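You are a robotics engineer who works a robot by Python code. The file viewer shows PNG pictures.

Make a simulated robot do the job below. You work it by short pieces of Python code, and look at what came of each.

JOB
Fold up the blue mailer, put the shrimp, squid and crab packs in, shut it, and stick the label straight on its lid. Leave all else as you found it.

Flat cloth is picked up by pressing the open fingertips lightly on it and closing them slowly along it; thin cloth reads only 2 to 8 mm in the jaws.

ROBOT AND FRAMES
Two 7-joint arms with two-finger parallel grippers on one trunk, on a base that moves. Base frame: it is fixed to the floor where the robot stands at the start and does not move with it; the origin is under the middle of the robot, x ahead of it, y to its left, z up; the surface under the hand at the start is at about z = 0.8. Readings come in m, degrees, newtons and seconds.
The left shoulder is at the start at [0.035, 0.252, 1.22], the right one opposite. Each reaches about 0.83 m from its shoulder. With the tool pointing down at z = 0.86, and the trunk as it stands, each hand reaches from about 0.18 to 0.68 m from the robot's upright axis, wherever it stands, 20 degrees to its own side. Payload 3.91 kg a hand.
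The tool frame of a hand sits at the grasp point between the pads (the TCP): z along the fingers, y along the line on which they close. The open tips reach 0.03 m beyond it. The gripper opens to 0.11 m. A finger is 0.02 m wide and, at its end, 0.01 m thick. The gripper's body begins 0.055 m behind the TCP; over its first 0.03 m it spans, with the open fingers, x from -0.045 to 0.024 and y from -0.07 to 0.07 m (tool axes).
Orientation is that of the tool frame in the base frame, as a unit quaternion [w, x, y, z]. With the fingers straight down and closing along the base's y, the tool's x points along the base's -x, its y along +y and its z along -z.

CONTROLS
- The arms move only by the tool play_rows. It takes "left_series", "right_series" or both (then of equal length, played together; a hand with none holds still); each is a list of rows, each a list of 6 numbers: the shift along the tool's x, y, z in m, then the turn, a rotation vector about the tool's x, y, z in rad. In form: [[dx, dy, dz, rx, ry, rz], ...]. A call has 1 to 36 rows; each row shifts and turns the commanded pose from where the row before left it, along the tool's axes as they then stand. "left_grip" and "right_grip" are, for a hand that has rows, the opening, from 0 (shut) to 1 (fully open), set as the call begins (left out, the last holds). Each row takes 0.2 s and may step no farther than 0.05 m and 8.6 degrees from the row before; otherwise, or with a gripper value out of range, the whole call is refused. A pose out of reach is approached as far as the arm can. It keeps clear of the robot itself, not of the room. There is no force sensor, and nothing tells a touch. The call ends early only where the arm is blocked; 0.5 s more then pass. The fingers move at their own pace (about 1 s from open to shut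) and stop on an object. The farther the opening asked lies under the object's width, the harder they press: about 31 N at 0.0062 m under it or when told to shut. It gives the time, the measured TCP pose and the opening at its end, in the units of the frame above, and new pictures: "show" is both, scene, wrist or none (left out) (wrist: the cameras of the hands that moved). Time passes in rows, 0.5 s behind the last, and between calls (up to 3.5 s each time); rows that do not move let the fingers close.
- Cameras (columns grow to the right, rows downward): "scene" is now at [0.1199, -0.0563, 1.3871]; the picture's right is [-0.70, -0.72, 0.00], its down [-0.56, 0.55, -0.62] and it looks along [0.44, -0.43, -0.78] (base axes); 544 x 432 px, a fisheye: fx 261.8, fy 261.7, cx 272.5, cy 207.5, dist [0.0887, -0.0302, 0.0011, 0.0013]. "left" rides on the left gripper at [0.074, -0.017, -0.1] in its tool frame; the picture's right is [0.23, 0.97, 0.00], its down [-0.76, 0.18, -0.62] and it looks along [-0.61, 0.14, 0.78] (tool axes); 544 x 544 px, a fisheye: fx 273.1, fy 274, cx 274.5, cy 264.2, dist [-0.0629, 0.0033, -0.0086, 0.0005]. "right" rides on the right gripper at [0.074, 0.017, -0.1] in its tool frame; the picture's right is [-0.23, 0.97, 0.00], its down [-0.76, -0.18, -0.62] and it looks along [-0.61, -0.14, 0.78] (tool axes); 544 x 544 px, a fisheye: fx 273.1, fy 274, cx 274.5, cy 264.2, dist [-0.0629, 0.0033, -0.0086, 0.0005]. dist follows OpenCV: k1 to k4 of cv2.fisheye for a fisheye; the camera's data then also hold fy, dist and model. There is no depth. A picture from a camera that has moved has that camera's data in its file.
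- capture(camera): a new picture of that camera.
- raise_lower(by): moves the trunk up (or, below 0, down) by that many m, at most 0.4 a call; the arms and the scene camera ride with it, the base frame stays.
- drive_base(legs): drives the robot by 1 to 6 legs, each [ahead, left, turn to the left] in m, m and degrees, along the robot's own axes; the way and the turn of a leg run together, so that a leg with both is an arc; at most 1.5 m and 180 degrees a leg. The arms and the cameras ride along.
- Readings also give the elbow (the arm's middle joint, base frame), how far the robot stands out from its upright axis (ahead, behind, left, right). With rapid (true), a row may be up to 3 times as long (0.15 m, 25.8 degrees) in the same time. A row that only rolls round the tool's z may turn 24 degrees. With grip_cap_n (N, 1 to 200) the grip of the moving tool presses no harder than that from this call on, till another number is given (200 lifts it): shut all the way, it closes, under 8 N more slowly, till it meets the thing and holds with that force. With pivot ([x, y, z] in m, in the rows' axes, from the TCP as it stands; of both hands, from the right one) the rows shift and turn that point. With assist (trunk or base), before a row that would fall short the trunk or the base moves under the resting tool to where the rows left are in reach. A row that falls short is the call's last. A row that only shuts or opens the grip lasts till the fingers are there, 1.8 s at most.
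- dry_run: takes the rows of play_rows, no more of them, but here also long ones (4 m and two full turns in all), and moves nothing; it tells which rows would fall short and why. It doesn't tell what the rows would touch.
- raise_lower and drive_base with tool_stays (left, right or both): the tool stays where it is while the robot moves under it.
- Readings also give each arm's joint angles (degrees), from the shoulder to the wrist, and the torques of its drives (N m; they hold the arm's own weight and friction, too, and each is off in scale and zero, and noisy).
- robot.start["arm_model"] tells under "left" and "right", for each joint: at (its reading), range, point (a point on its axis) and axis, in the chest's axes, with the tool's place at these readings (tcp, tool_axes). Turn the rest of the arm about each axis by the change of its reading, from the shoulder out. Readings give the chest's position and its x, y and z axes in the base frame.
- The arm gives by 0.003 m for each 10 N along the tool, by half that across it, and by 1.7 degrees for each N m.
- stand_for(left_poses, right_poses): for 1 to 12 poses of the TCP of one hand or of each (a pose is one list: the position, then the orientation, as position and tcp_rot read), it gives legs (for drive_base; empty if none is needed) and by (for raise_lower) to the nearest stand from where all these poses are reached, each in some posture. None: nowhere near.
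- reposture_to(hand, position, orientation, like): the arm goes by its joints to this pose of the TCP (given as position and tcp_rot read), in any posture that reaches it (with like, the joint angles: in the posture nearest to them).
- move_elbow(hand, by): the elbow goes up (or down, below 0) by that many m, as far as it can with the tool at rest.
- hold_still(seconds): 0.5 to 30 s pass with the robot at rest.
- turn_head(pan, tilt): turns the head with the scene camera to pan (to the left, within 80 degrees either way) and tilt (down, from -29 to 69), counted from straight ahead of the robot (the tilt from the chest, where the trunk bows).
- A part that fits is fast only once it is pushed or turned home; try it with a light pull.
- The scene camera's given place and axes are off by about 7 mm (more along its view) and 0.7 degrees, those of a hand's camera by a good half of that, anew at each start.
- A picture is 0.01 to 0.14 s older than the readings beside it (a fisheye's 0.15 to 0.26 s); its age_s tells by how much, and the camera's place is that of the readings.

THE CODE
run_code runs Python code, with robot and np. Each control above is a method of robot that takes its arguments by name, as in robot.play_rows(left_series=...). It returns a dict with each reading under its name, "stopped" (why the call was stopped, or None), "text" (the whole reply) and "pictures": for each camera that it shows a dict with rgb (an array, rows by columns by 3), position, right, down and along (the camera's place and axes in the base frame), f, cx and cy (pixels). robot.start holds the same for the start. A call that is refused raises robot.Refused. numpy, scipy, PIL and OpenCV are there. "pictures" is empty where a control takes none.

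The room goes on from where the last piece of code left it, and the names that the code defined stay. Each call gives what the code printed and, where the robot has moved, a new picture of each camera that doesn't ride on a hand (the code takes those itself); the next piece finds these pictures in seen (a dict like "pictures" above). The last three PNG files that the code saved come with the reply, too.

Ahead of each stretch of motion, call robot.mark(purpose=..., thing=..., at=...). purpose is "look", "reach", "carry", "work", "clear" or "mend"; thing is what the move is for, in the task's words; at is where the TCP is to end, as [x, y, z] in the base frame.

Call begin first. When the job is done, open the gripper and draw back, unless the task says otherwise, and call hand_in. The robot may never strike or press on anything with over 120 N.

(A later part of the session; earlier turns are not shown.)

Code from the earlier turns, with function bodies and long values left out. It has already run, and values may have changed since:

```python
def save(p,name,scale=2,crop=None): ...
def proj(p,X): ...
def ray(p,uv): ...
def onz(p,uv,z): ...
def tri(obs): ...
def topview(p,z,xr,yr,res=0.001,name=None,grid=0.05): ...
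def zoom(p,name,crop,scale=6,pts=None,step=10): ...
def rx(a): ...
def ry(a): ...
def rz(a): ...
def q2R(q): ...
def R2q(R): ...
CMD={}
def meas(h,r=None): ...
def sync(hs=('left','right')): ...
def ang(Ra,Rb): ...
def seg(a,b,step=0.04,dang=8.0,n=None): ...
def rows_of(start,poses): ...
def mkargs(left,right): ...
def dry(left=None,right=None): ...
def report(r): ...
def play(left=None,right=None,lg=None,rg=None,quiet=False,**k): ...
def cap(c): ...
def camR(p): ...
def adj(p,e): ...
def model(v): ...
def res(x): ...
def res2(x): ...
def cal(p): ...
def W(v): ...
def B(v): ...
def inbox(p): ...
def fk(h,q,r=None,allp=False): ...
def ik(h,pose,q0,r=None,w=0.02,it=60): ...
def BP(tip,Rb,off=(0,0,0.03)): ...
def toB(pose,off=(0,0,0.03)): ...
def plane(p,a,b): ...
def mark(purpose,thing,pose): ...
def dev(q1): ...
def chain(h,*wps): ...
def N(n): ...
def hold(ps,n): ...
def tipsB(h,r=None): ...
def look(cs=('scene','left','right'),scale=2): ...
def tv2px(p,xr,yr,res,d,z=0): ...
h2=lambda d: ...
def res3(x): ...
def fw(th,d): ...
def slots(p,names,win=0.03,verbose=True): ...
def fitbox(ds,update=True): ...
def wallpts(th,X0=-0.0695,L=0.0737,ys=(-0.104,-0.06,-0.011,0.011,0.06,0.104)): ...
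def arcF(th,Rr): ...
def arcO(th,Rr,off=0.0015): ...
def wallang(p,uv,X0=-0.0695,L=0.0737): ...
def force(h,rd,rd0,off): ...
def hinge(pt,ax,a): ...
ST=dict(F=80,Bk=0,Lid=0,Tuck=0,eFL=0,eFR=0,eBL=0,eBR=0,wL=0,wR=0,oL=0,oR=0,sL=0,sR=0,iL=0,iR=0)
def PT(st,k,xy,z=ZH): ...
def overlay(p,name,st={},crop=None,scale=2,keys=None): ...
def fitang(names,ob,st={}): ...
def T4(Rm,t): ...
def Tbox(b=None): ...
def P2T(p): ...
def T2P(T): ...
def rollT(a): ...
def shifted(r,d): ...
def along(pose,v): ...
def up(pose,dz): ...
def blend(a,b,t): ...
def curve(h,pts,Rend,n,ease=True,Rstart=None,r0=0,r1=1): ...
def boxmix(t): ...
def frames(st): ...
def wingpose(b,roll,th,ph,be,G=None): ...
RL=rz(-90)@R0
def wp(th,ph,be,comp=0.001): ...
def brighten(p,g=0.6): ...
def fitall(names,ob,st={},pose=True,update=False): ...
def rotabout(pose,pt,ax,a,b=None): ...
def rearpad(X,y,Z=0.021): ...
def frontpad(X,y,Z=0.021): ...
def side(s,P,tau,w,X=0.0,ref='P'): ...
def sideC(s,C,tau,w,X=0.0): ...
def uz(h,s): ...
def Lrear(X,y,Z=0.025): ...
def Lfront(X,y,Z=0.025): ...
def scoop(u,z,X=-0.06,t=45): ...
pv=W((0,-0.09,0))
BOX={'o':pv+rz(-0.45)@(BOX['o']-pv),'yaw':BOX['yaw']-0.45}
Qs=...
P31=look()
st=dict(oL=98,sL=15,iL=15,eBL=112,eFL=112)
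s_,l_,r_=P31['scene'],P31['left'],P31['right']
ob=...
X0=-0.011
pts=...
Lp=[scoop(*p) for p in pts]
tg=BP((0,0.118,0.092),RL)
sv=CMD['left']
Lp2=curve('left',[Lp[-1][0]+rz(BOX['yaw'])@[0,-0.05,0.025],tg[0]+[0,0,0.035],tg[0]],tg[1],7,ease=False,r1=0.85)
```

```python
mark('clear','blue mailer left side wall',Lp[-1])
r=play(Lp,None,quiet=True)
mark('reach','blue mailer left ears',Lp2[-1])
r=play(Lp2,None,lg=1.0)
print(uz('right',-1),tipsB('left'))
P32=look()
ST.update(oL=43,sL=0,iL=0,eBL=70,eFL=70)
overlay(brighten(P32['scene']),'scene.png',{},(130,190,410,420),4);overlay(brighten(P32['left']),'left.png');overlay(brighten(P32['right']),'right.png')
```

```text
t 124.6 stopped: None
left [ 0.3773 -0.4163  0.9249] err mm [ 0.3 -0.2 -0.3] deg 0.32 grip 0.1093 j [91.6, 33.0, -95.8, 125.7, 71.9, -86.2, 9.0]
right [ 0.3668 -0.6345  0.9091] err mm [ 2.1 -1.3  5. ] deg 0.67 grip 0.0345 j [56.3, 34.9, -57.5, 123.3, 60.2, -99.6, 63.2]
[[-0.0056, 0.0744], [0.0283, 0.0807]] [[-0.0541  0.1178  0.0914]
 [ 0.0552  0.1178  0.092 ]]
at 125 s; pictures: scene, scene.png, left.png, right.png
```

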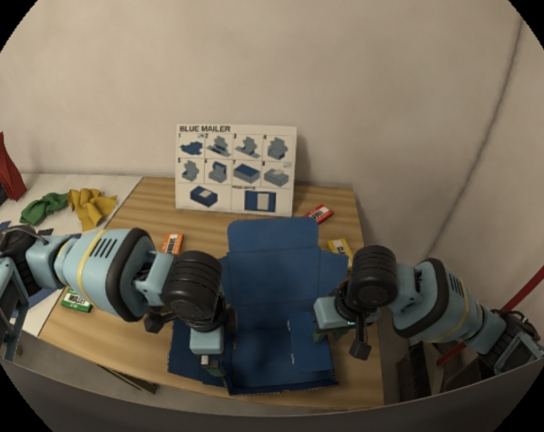

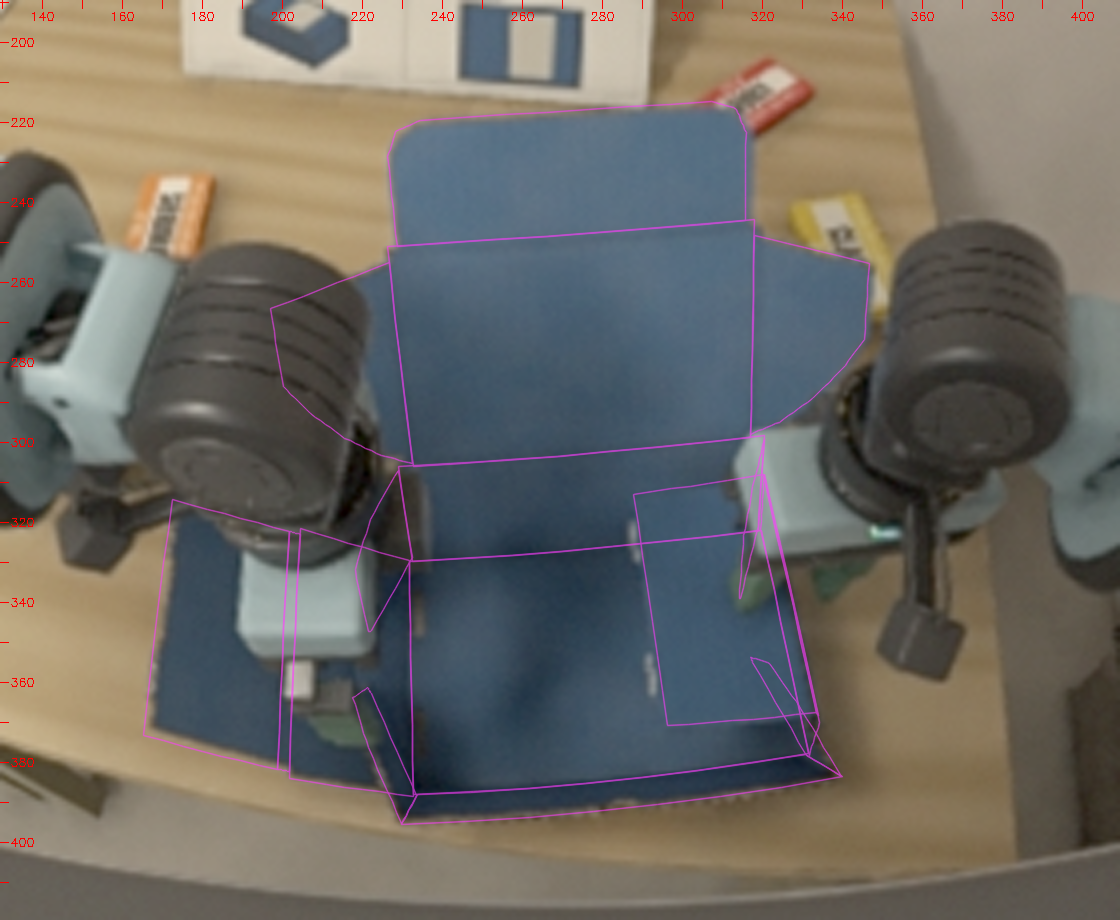

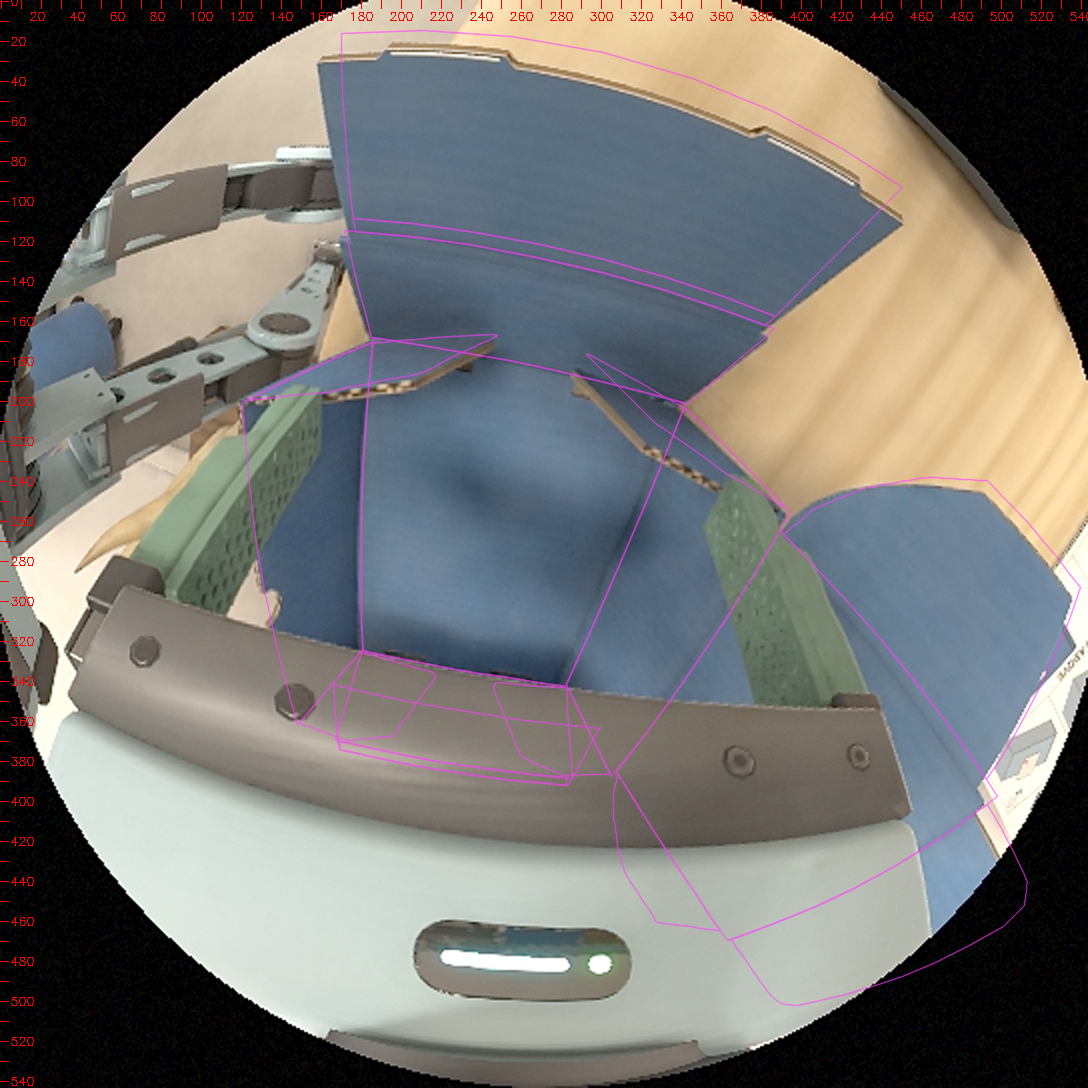

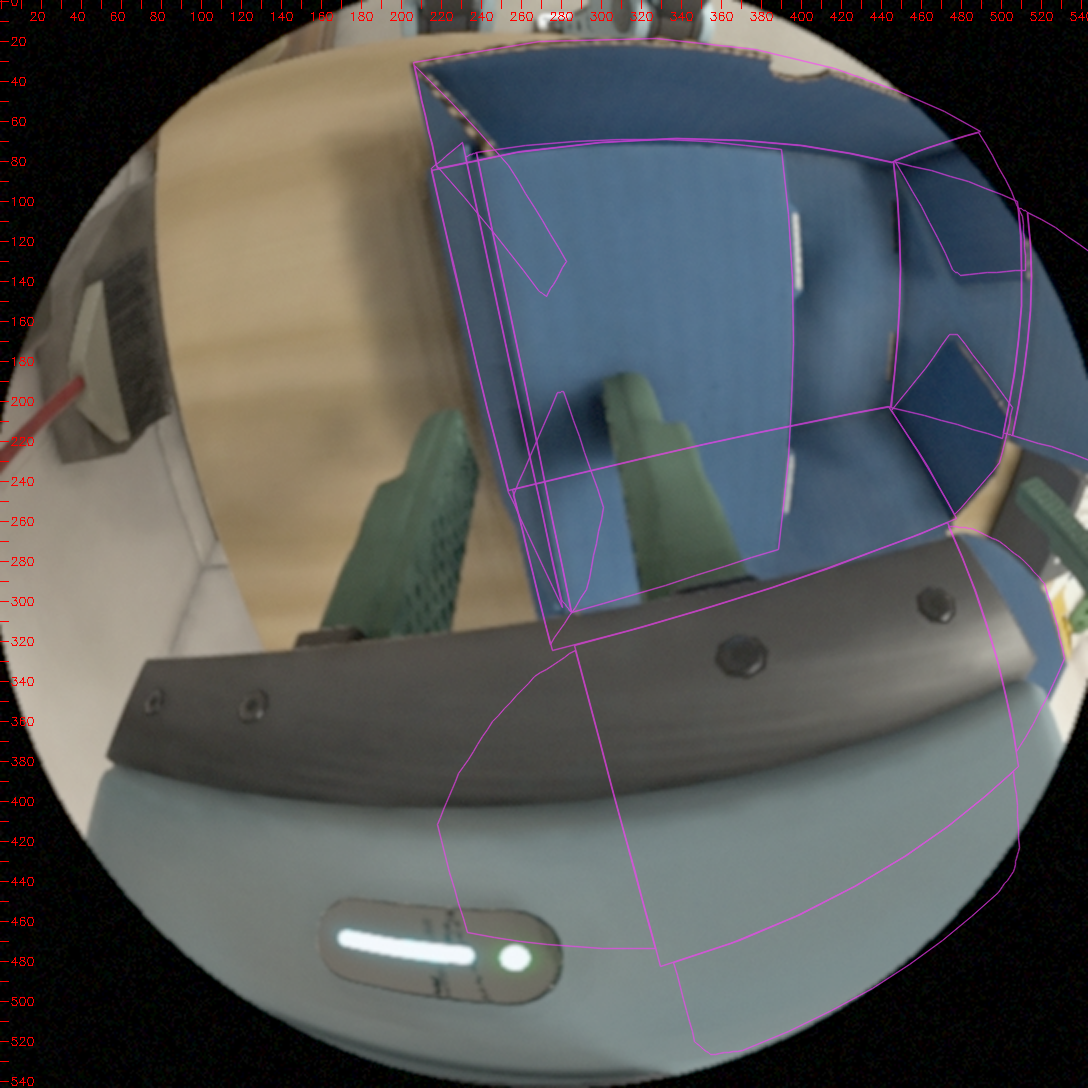

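```python
overlay(brighten(P32['left']),'a.png',{'eFL':73,'eBL':73},(110,150,410,280),4,keys=['eFL','eBL','base'])
zoom(brighten(P32['left']),'b.png',(110,150,410,280),4)
zoom(brighten(P32['right']),'c.png',(430,70,544,280),5)
```

```text
at 125 s; pictures: a.png, b.png, c.png
```

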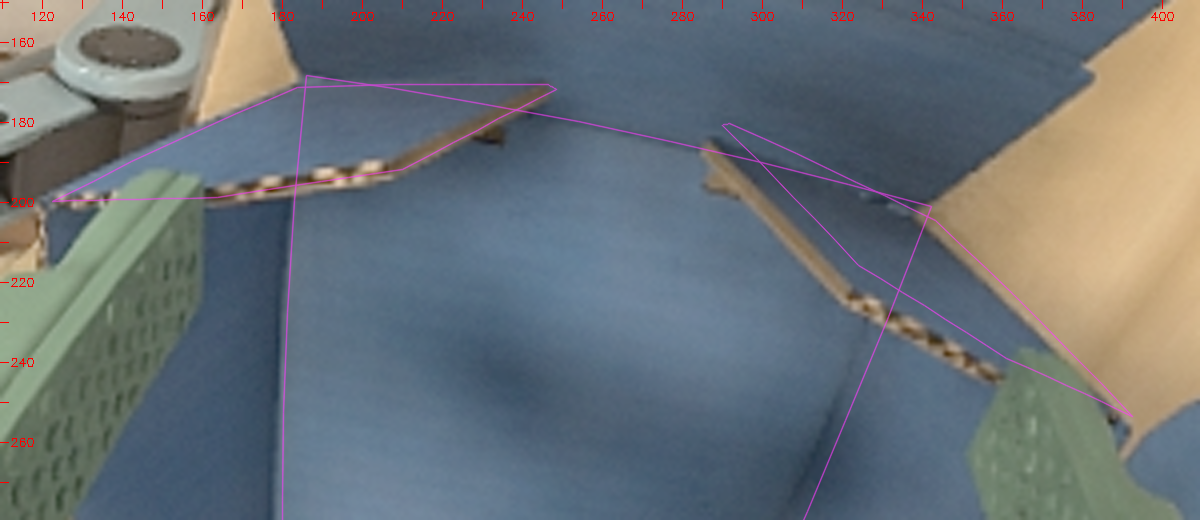

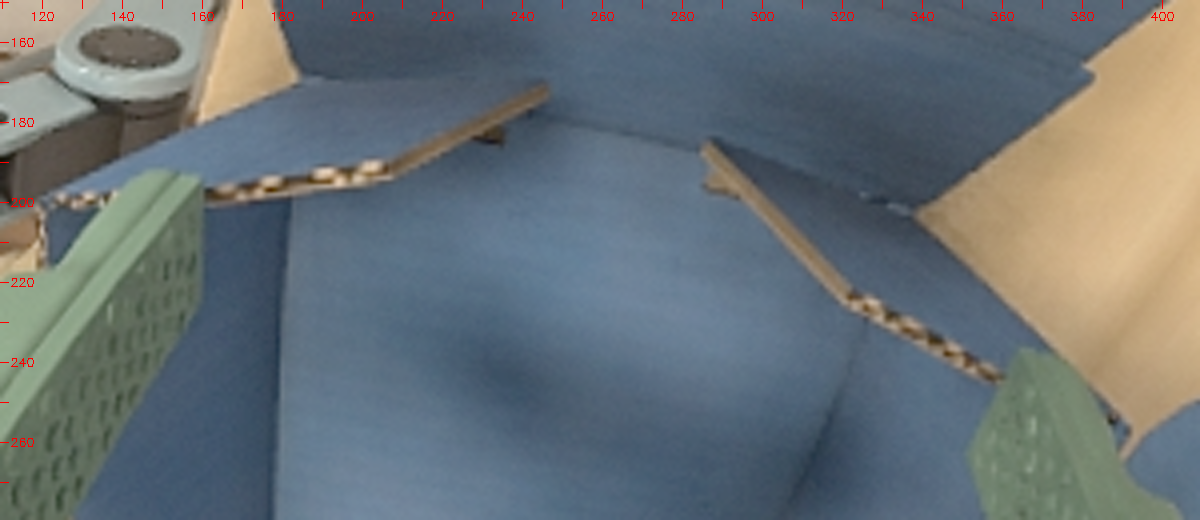

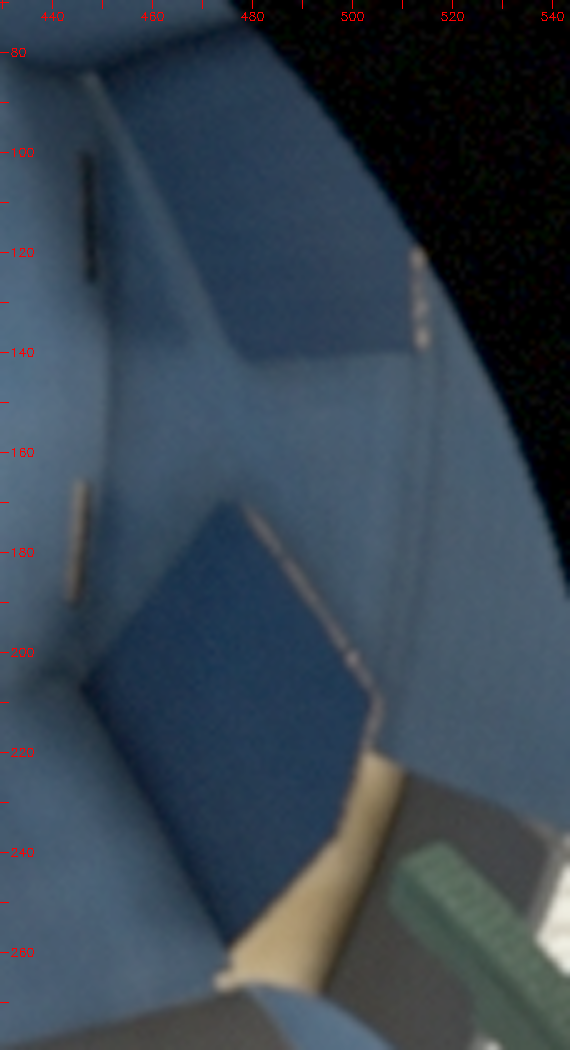

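```python
ST.update(eFL=73,eBL=77,oL=46,iL=3)
Lp=[BP((0,0.116,0.083),RL),BP((0,0.115,0.076),RL),BP((0,0.114,0.0725),RL),BP((0,0.109,0.0725),RL),BP((0,0.104,0.0725),RL),BP((0,0.103,0.0725),RL),BP((0,0.103,0.0725),RL)]
c=CMD['right']
Rp=[c,c,c,blend(c,sideC(-1,(0.0275,0.087),10,0.034),0.6),sideC(-1,(0.027,0.087),10,0.034),sideC(-1,(0.0235,0.0875),10,0.034),sideC(-1,(0.0215,0.0875),10,0.034)]
mark('work','blue mailer left ears, to hold the walls upright',Lp[-1])
r=play(Lp,Rp)
print(uz('right',-1),tipsB('left'))
P33=look()
st=dict(eFL=90,eBL=90,oR=91,eFR=92,eBR=92,iR=55)
overlay(brighten(P33['scene']),'scene.png',st,(130,190,410,420),4);overlay(brighten(P33['left']),'left.png',st);overlay(brighten(P33['right']),'right.png',st)
```

```text
t 126.3 stopped: None
left [ 0.3779 -0.4318  0.9111] err mm [ 1.8 -0.7  5.4] deg 0.27 grip 0.1096 j [90.0, 30.1, -96.3, 122.7, 70.3, -85.5, 9.2]
right [ 0.3644 -0.6428  0.9167] err mm [ 0.1 -2.1  0.6] deg 0.25 grip 0.034 j [56.1, 35.9, -56.2, 124.8, 60.6, -100.9, 66.7]
[[-0.0142, 0.0822], [0.0193, 0.088]] [[-0.0529  0.1024  0.0776]
 [ 0.0567  0.1023  0.0781]]
at 126 s; pictures: scene, scene.png, left.png, right.png
```

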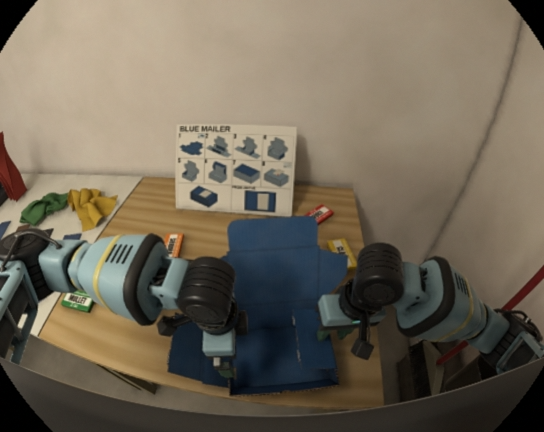

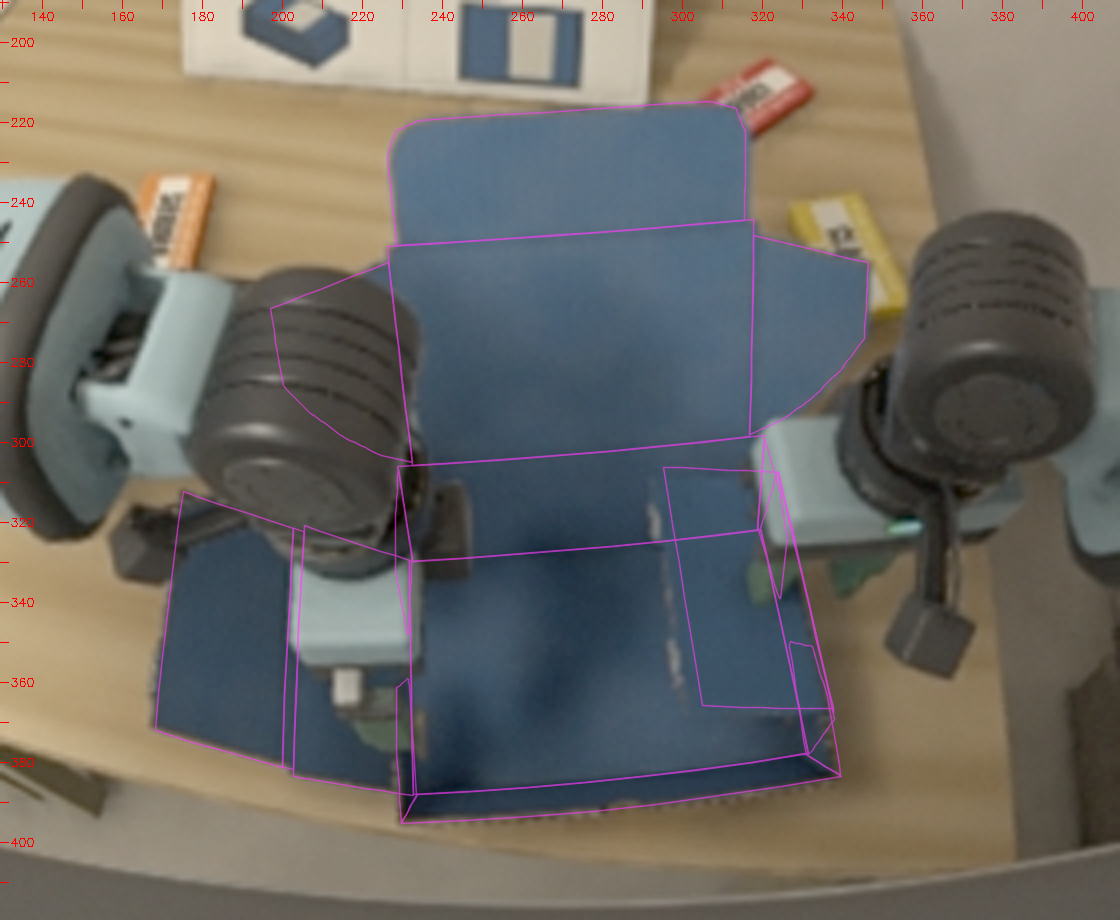

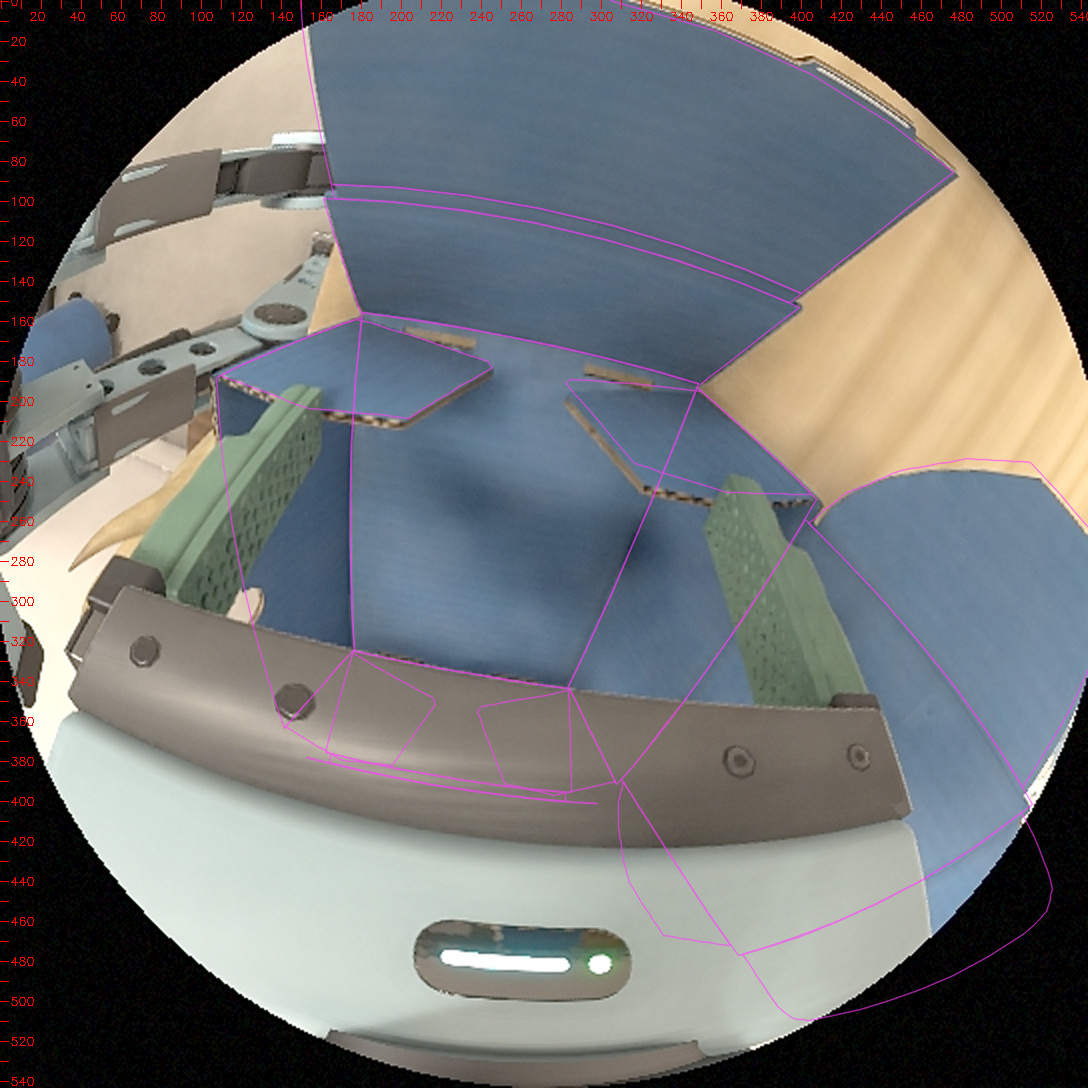

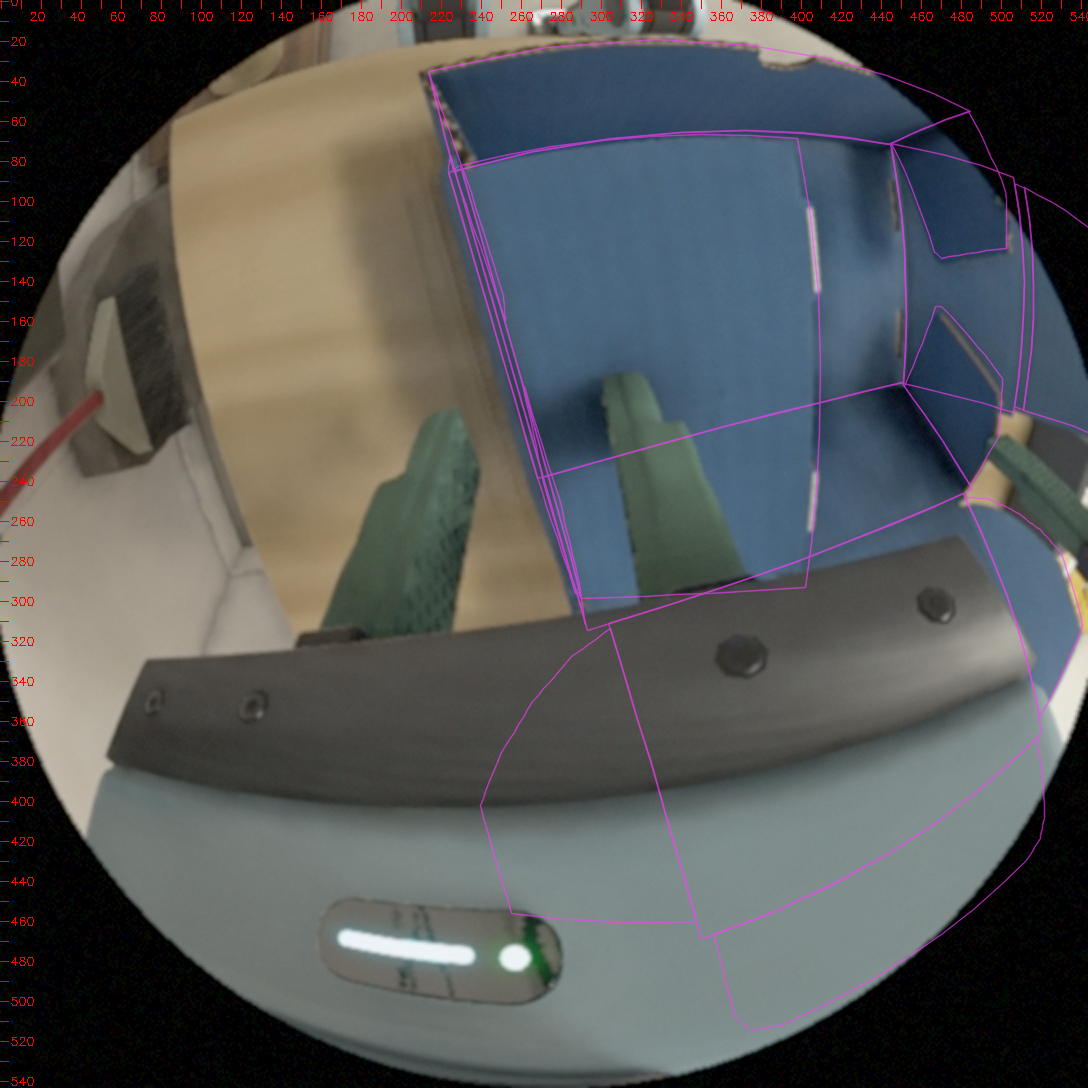

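```python
Lp=[BP((0,0.104,z),RL) for z in (0.068,0.064,0.0625,0.0625)]
r=play(Lp,None,lg=0.056/0.11)
print(uz('right',-1),tipsB('left'))
P34=look()
ST.update(eFL=92,eBL=95,oR=90,eFR=90,eBR=90,iR=62,F=88,Bk=88,Lid=-2)
overlay(brighten(P34['scene']),'scene.png',{},(130,190,410,420),4);overlay(brighten(P34['left']),'left.png');overlay(brighten(P34['right']),'right.png')
```

```text
t 127.4 stopped: None
left [ 0.3765 -0.4317  0.9025] err mm [ 0.3 -1.6  6.8] deg 0.6 grip 0.0546 j [89.2, 29.9, -97.0, 122.4, 68.8, -85.1, 9.3]
right [ 0.3651 -0.6435  0.9162] err mm [ 0.8 -2.8  0.1] deg 0.41 grip 0.0339 j [56.1, 35.9, -56.2, 124.7, 60.5, -101.0, 66.7]
[[-0.0149, 0.0818], [0.0185, 0.0874]] [[-0.0266  0.1024  0.069 ]
 [ 0.028   0.1023  0.0696]]
at 127 s; pictures: scene, scene.png, left.png, right.png
```

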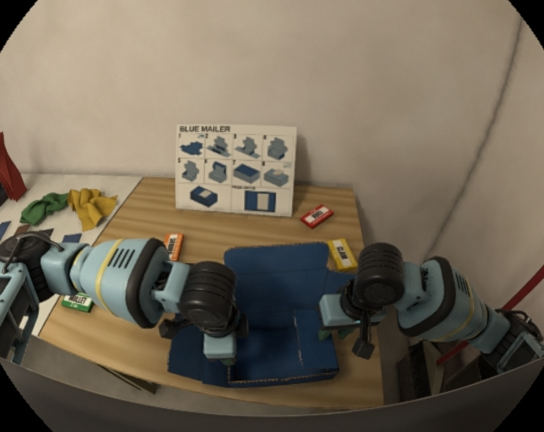

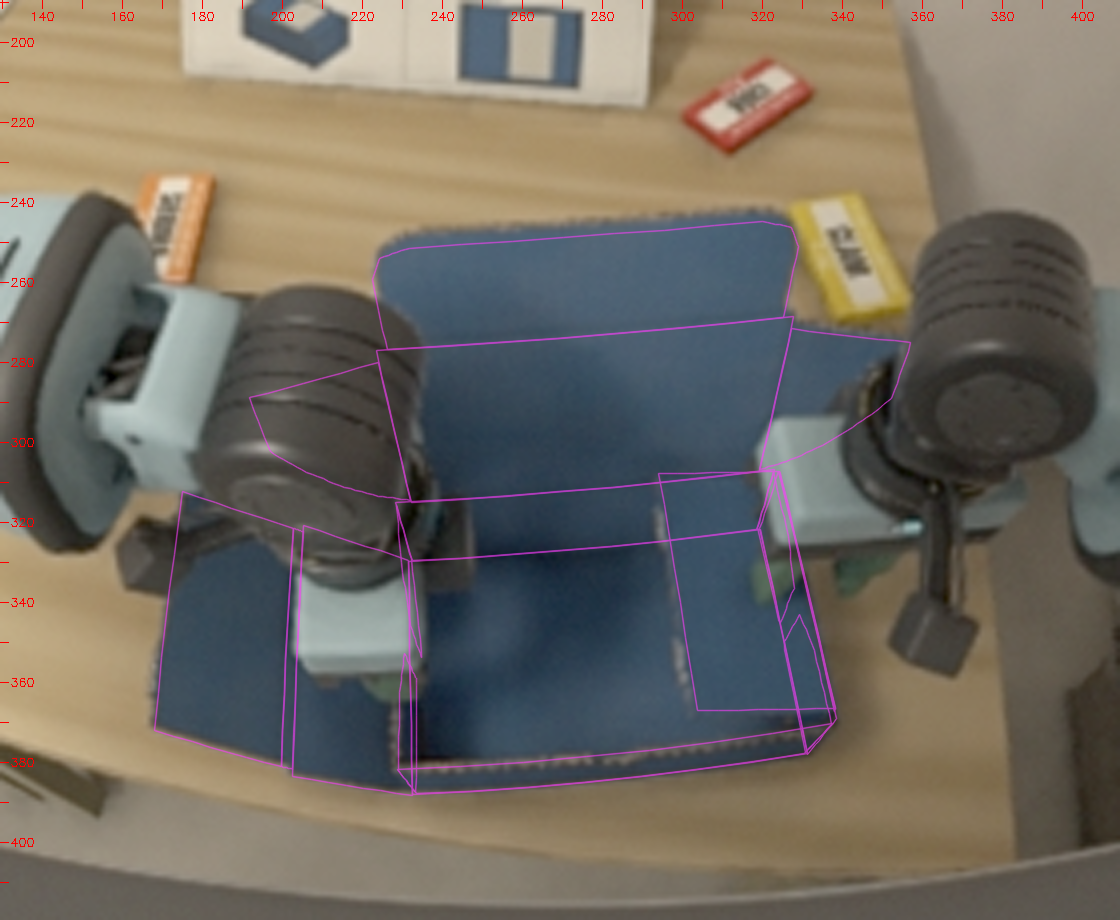

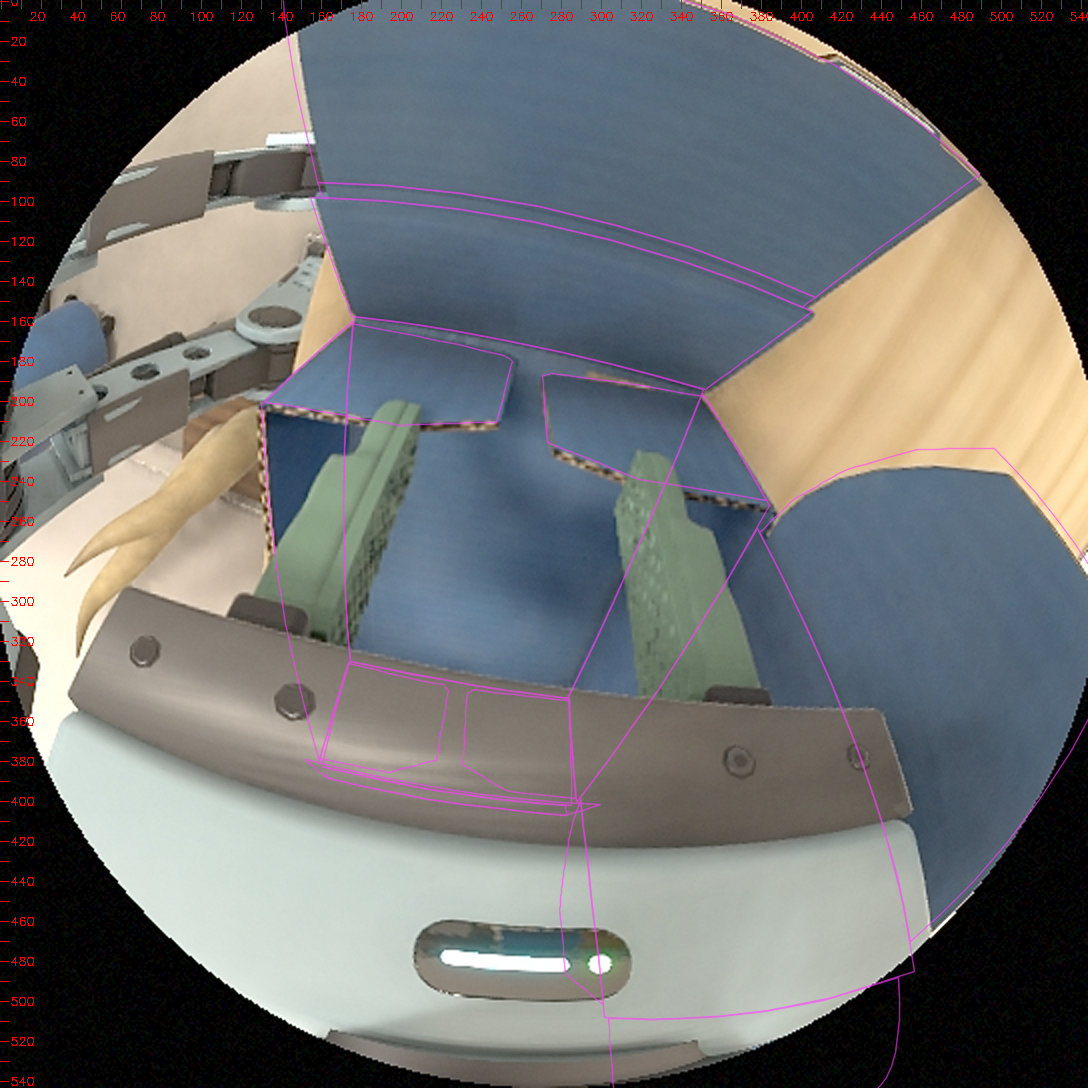

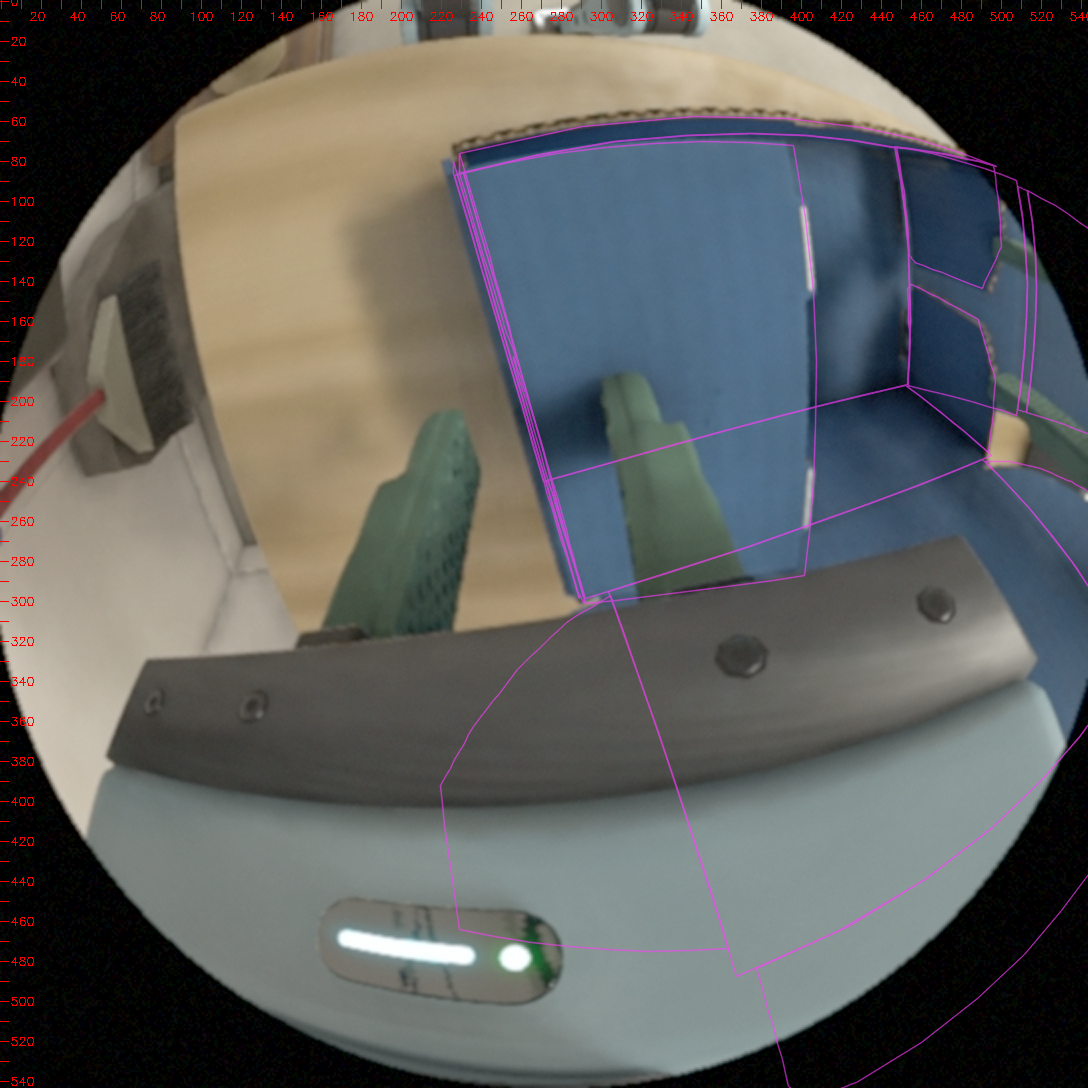

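```python
ST.update(F=86.5,Bk=86.5)
w=0.034
Rp=[sideC(-1,C,t,w) for C,t in (((0.0245,0.084),8),((0.027,0.078),5),((0.028,0.072),2.5),((0.028,0.066),0))]
mark('work','blue mailer right side wall',sideC(-1,(0.027,0.035),0,w))
r=play(None,Rp)
e=r['right_position'][2]-CMD['right'][0][2];print(uz('right',-1),e)
P35=look()
if e<0.005:
    Rp=[sideC(-1,C,0,w) for C in ((0.028,0.056),(0.028,0.045),(0.028,0.036),(0.028,0.032))]
    r=play(None,Rp);print(uz('right',-1),tipsB('left'))
    P36=look()
```

```text
t 128.7 stopped: None
left [ 0.3766 -0.4317  0.9025] err mm [ 0.4 -1.6  6.8] deg 0.77 grip 0.0546 j [89.2, 29.9, -97.0, 122.4, 68.7, -85.1, 9.3]
right [ 0.3642 -0.6309  0.8991] err mm [-0.7 -1.6  1.1] deg 0.22 grip 0.0345 j [64.5, 32.0, -69.2, 121.0, 58.2, -103.5, 73.3]
[[-0.0079, 0.067], [0.0266, 0.0671]] 0.0010814991468046653
t 129.8 stopped: None
left [ 0.3766 -0.4316  0.9025] err mm [ 0.4 -1.5  6.8] deg 0.77 grip 0.0546 j [89.2, 29.9, -97.0, 122.4, 68.7, -85.1, 9.3]
right [ 0.3646 -0.6309  0.8662] err mm [-0.3 -1.6  2.2] deg 0.27 grip 0.0342 j [61.7, 32.2, -71.4, 118.0, 54.1, -99.6, 71.2]
[[-0.0078, 0.0342], [0.0264, 0.0342]] [[-0.0264  0.1024  0.0689]
 [ 0.0282  0.1023  0.0696]]
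at 130 s; pictures: scene, scene.png, left.png, right.png
```

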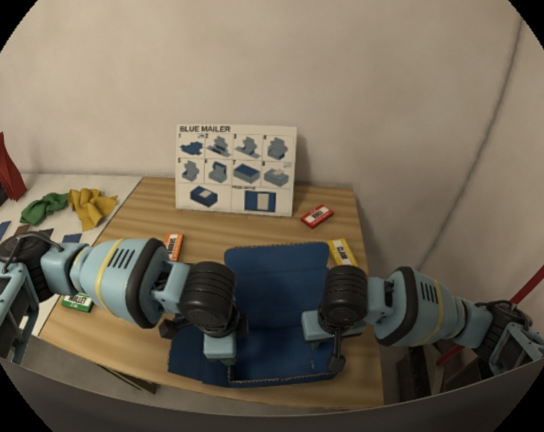

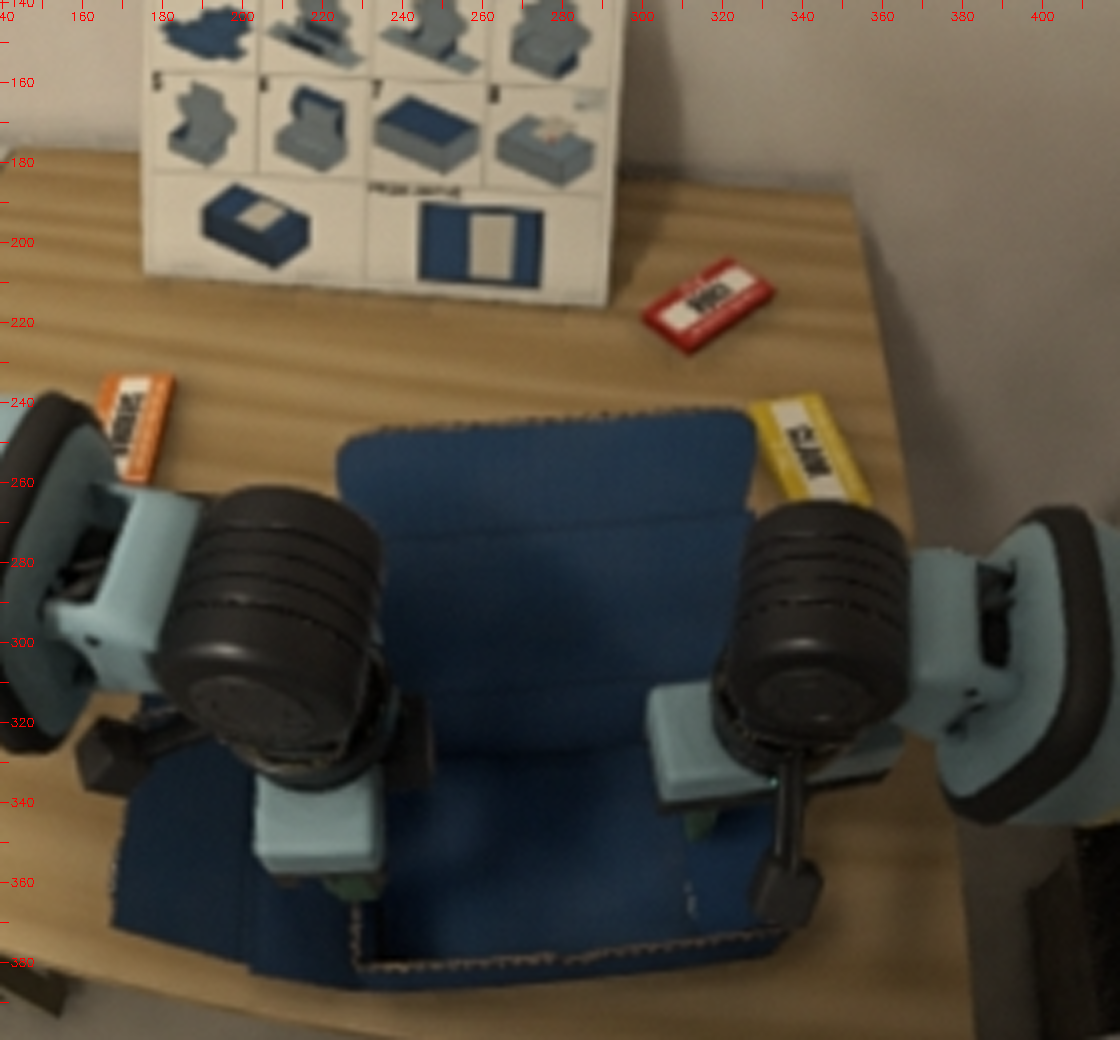

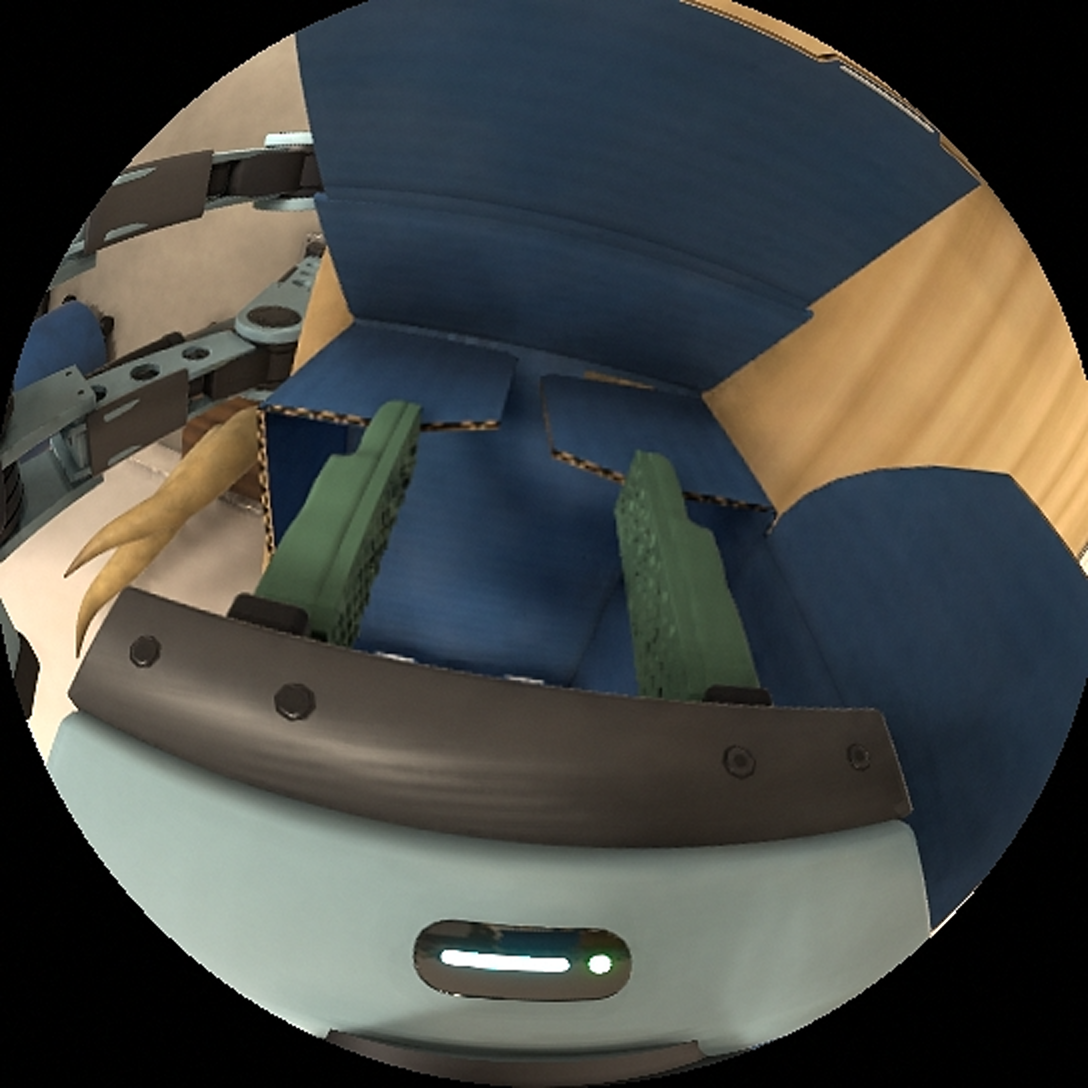

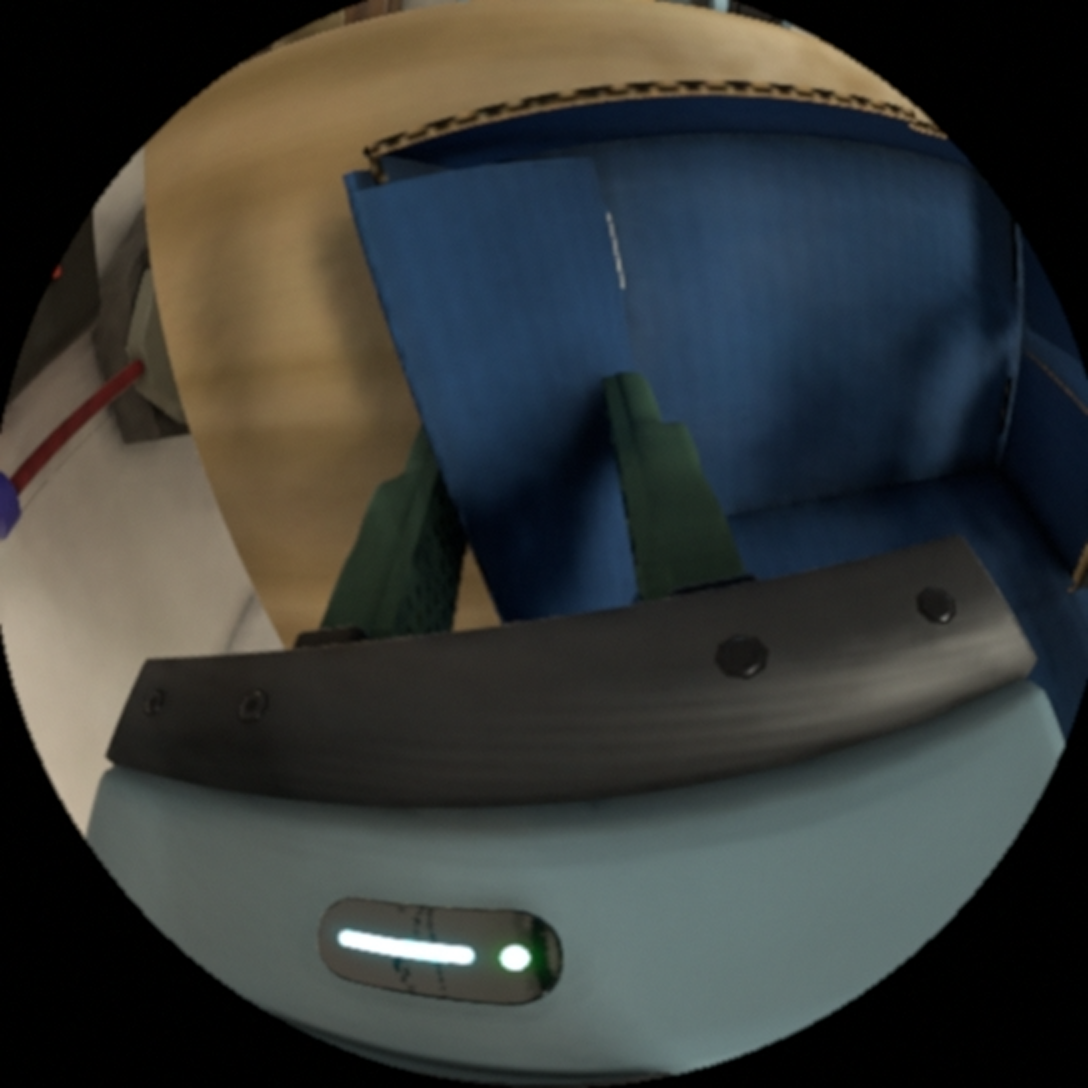

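```python
def dw(s,u,z,X=0.0): return side(s,(u,z),0,0,X=X,ref='c')
Rp=[dw(-1,0.0045,0.031),dw(-1,0.0042,0.029),dw(-1,0.0042,0.028),dw(-1,0.0042,0.028),dw(-1,0.0042,0.028)]
mark('work','blue mailer right side wall',Rp[-1])
r=play(None,Rp,rg=0.0,grip_cap_n=7.5)
print(uz('right',-1),tipsB('left'));print(r['text'][:600])
P37=look()
zoom(brighten(P37['right']),'a.png',(150,50,350,250),5)
```

```text
t 131.3 stopped: None
left [ 0.3766 -0.4316  0.9024] err mm [ 0.4 -1.5  6.7] deg 0.77 grip 0.0543 j [89.2, 29.9, -97.0, 122.4, 68.7, -85.0, 9.3]
right [ 0.3653 -0.6339  0.861 ] err mm [0.8 2.1 1. ] deg 0.64 grip 0.0214 j [61.0, 33.2, -71.4, 118.2, 53.5, -98.3, 70.4]
[[-0.004, 0.0289], [0.0174, 0.0291]] [[-0.0263  0.1025  0.0689]
 [ 0.028   0.1022  0.0695]]
clock: 131.3
left_position: [0.3766, -0.4316, 0.9024]
left_tcp_rot: [0.006, 0.728, 0.685, 0.002]
left_grip_width: 0.0543
left_joint angles: [89.2, 29.9, -97.0, 122.4, 68.7, -85.0, 9.3]
left_joint torques: [9.85, 1.0, 0.58, -1.62, -0.24, -0.32, -0.09]
left_elbow: [0.4149, -0.1285, 1.1296]
right_position: [0.3653, -0.6339, 0.861]
right_tcp_rot: [0.001, 0.026, 1.0, 0.005]
right_grip_width: 0.0214
right_joint angles: [61.0, 33.2, -71.4, 118.2, 53.5, -98.3, 70.4]
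right_joint torques: [15.86, 2.88, 6.14, 1.76, -0.71, -2.33, -0.14]
right_elbow: [0.2256, -0.9116, 1.0198]
right joints allow a turn abou
at 132 s; pictures: scene, left.png, right.png, a.png
```

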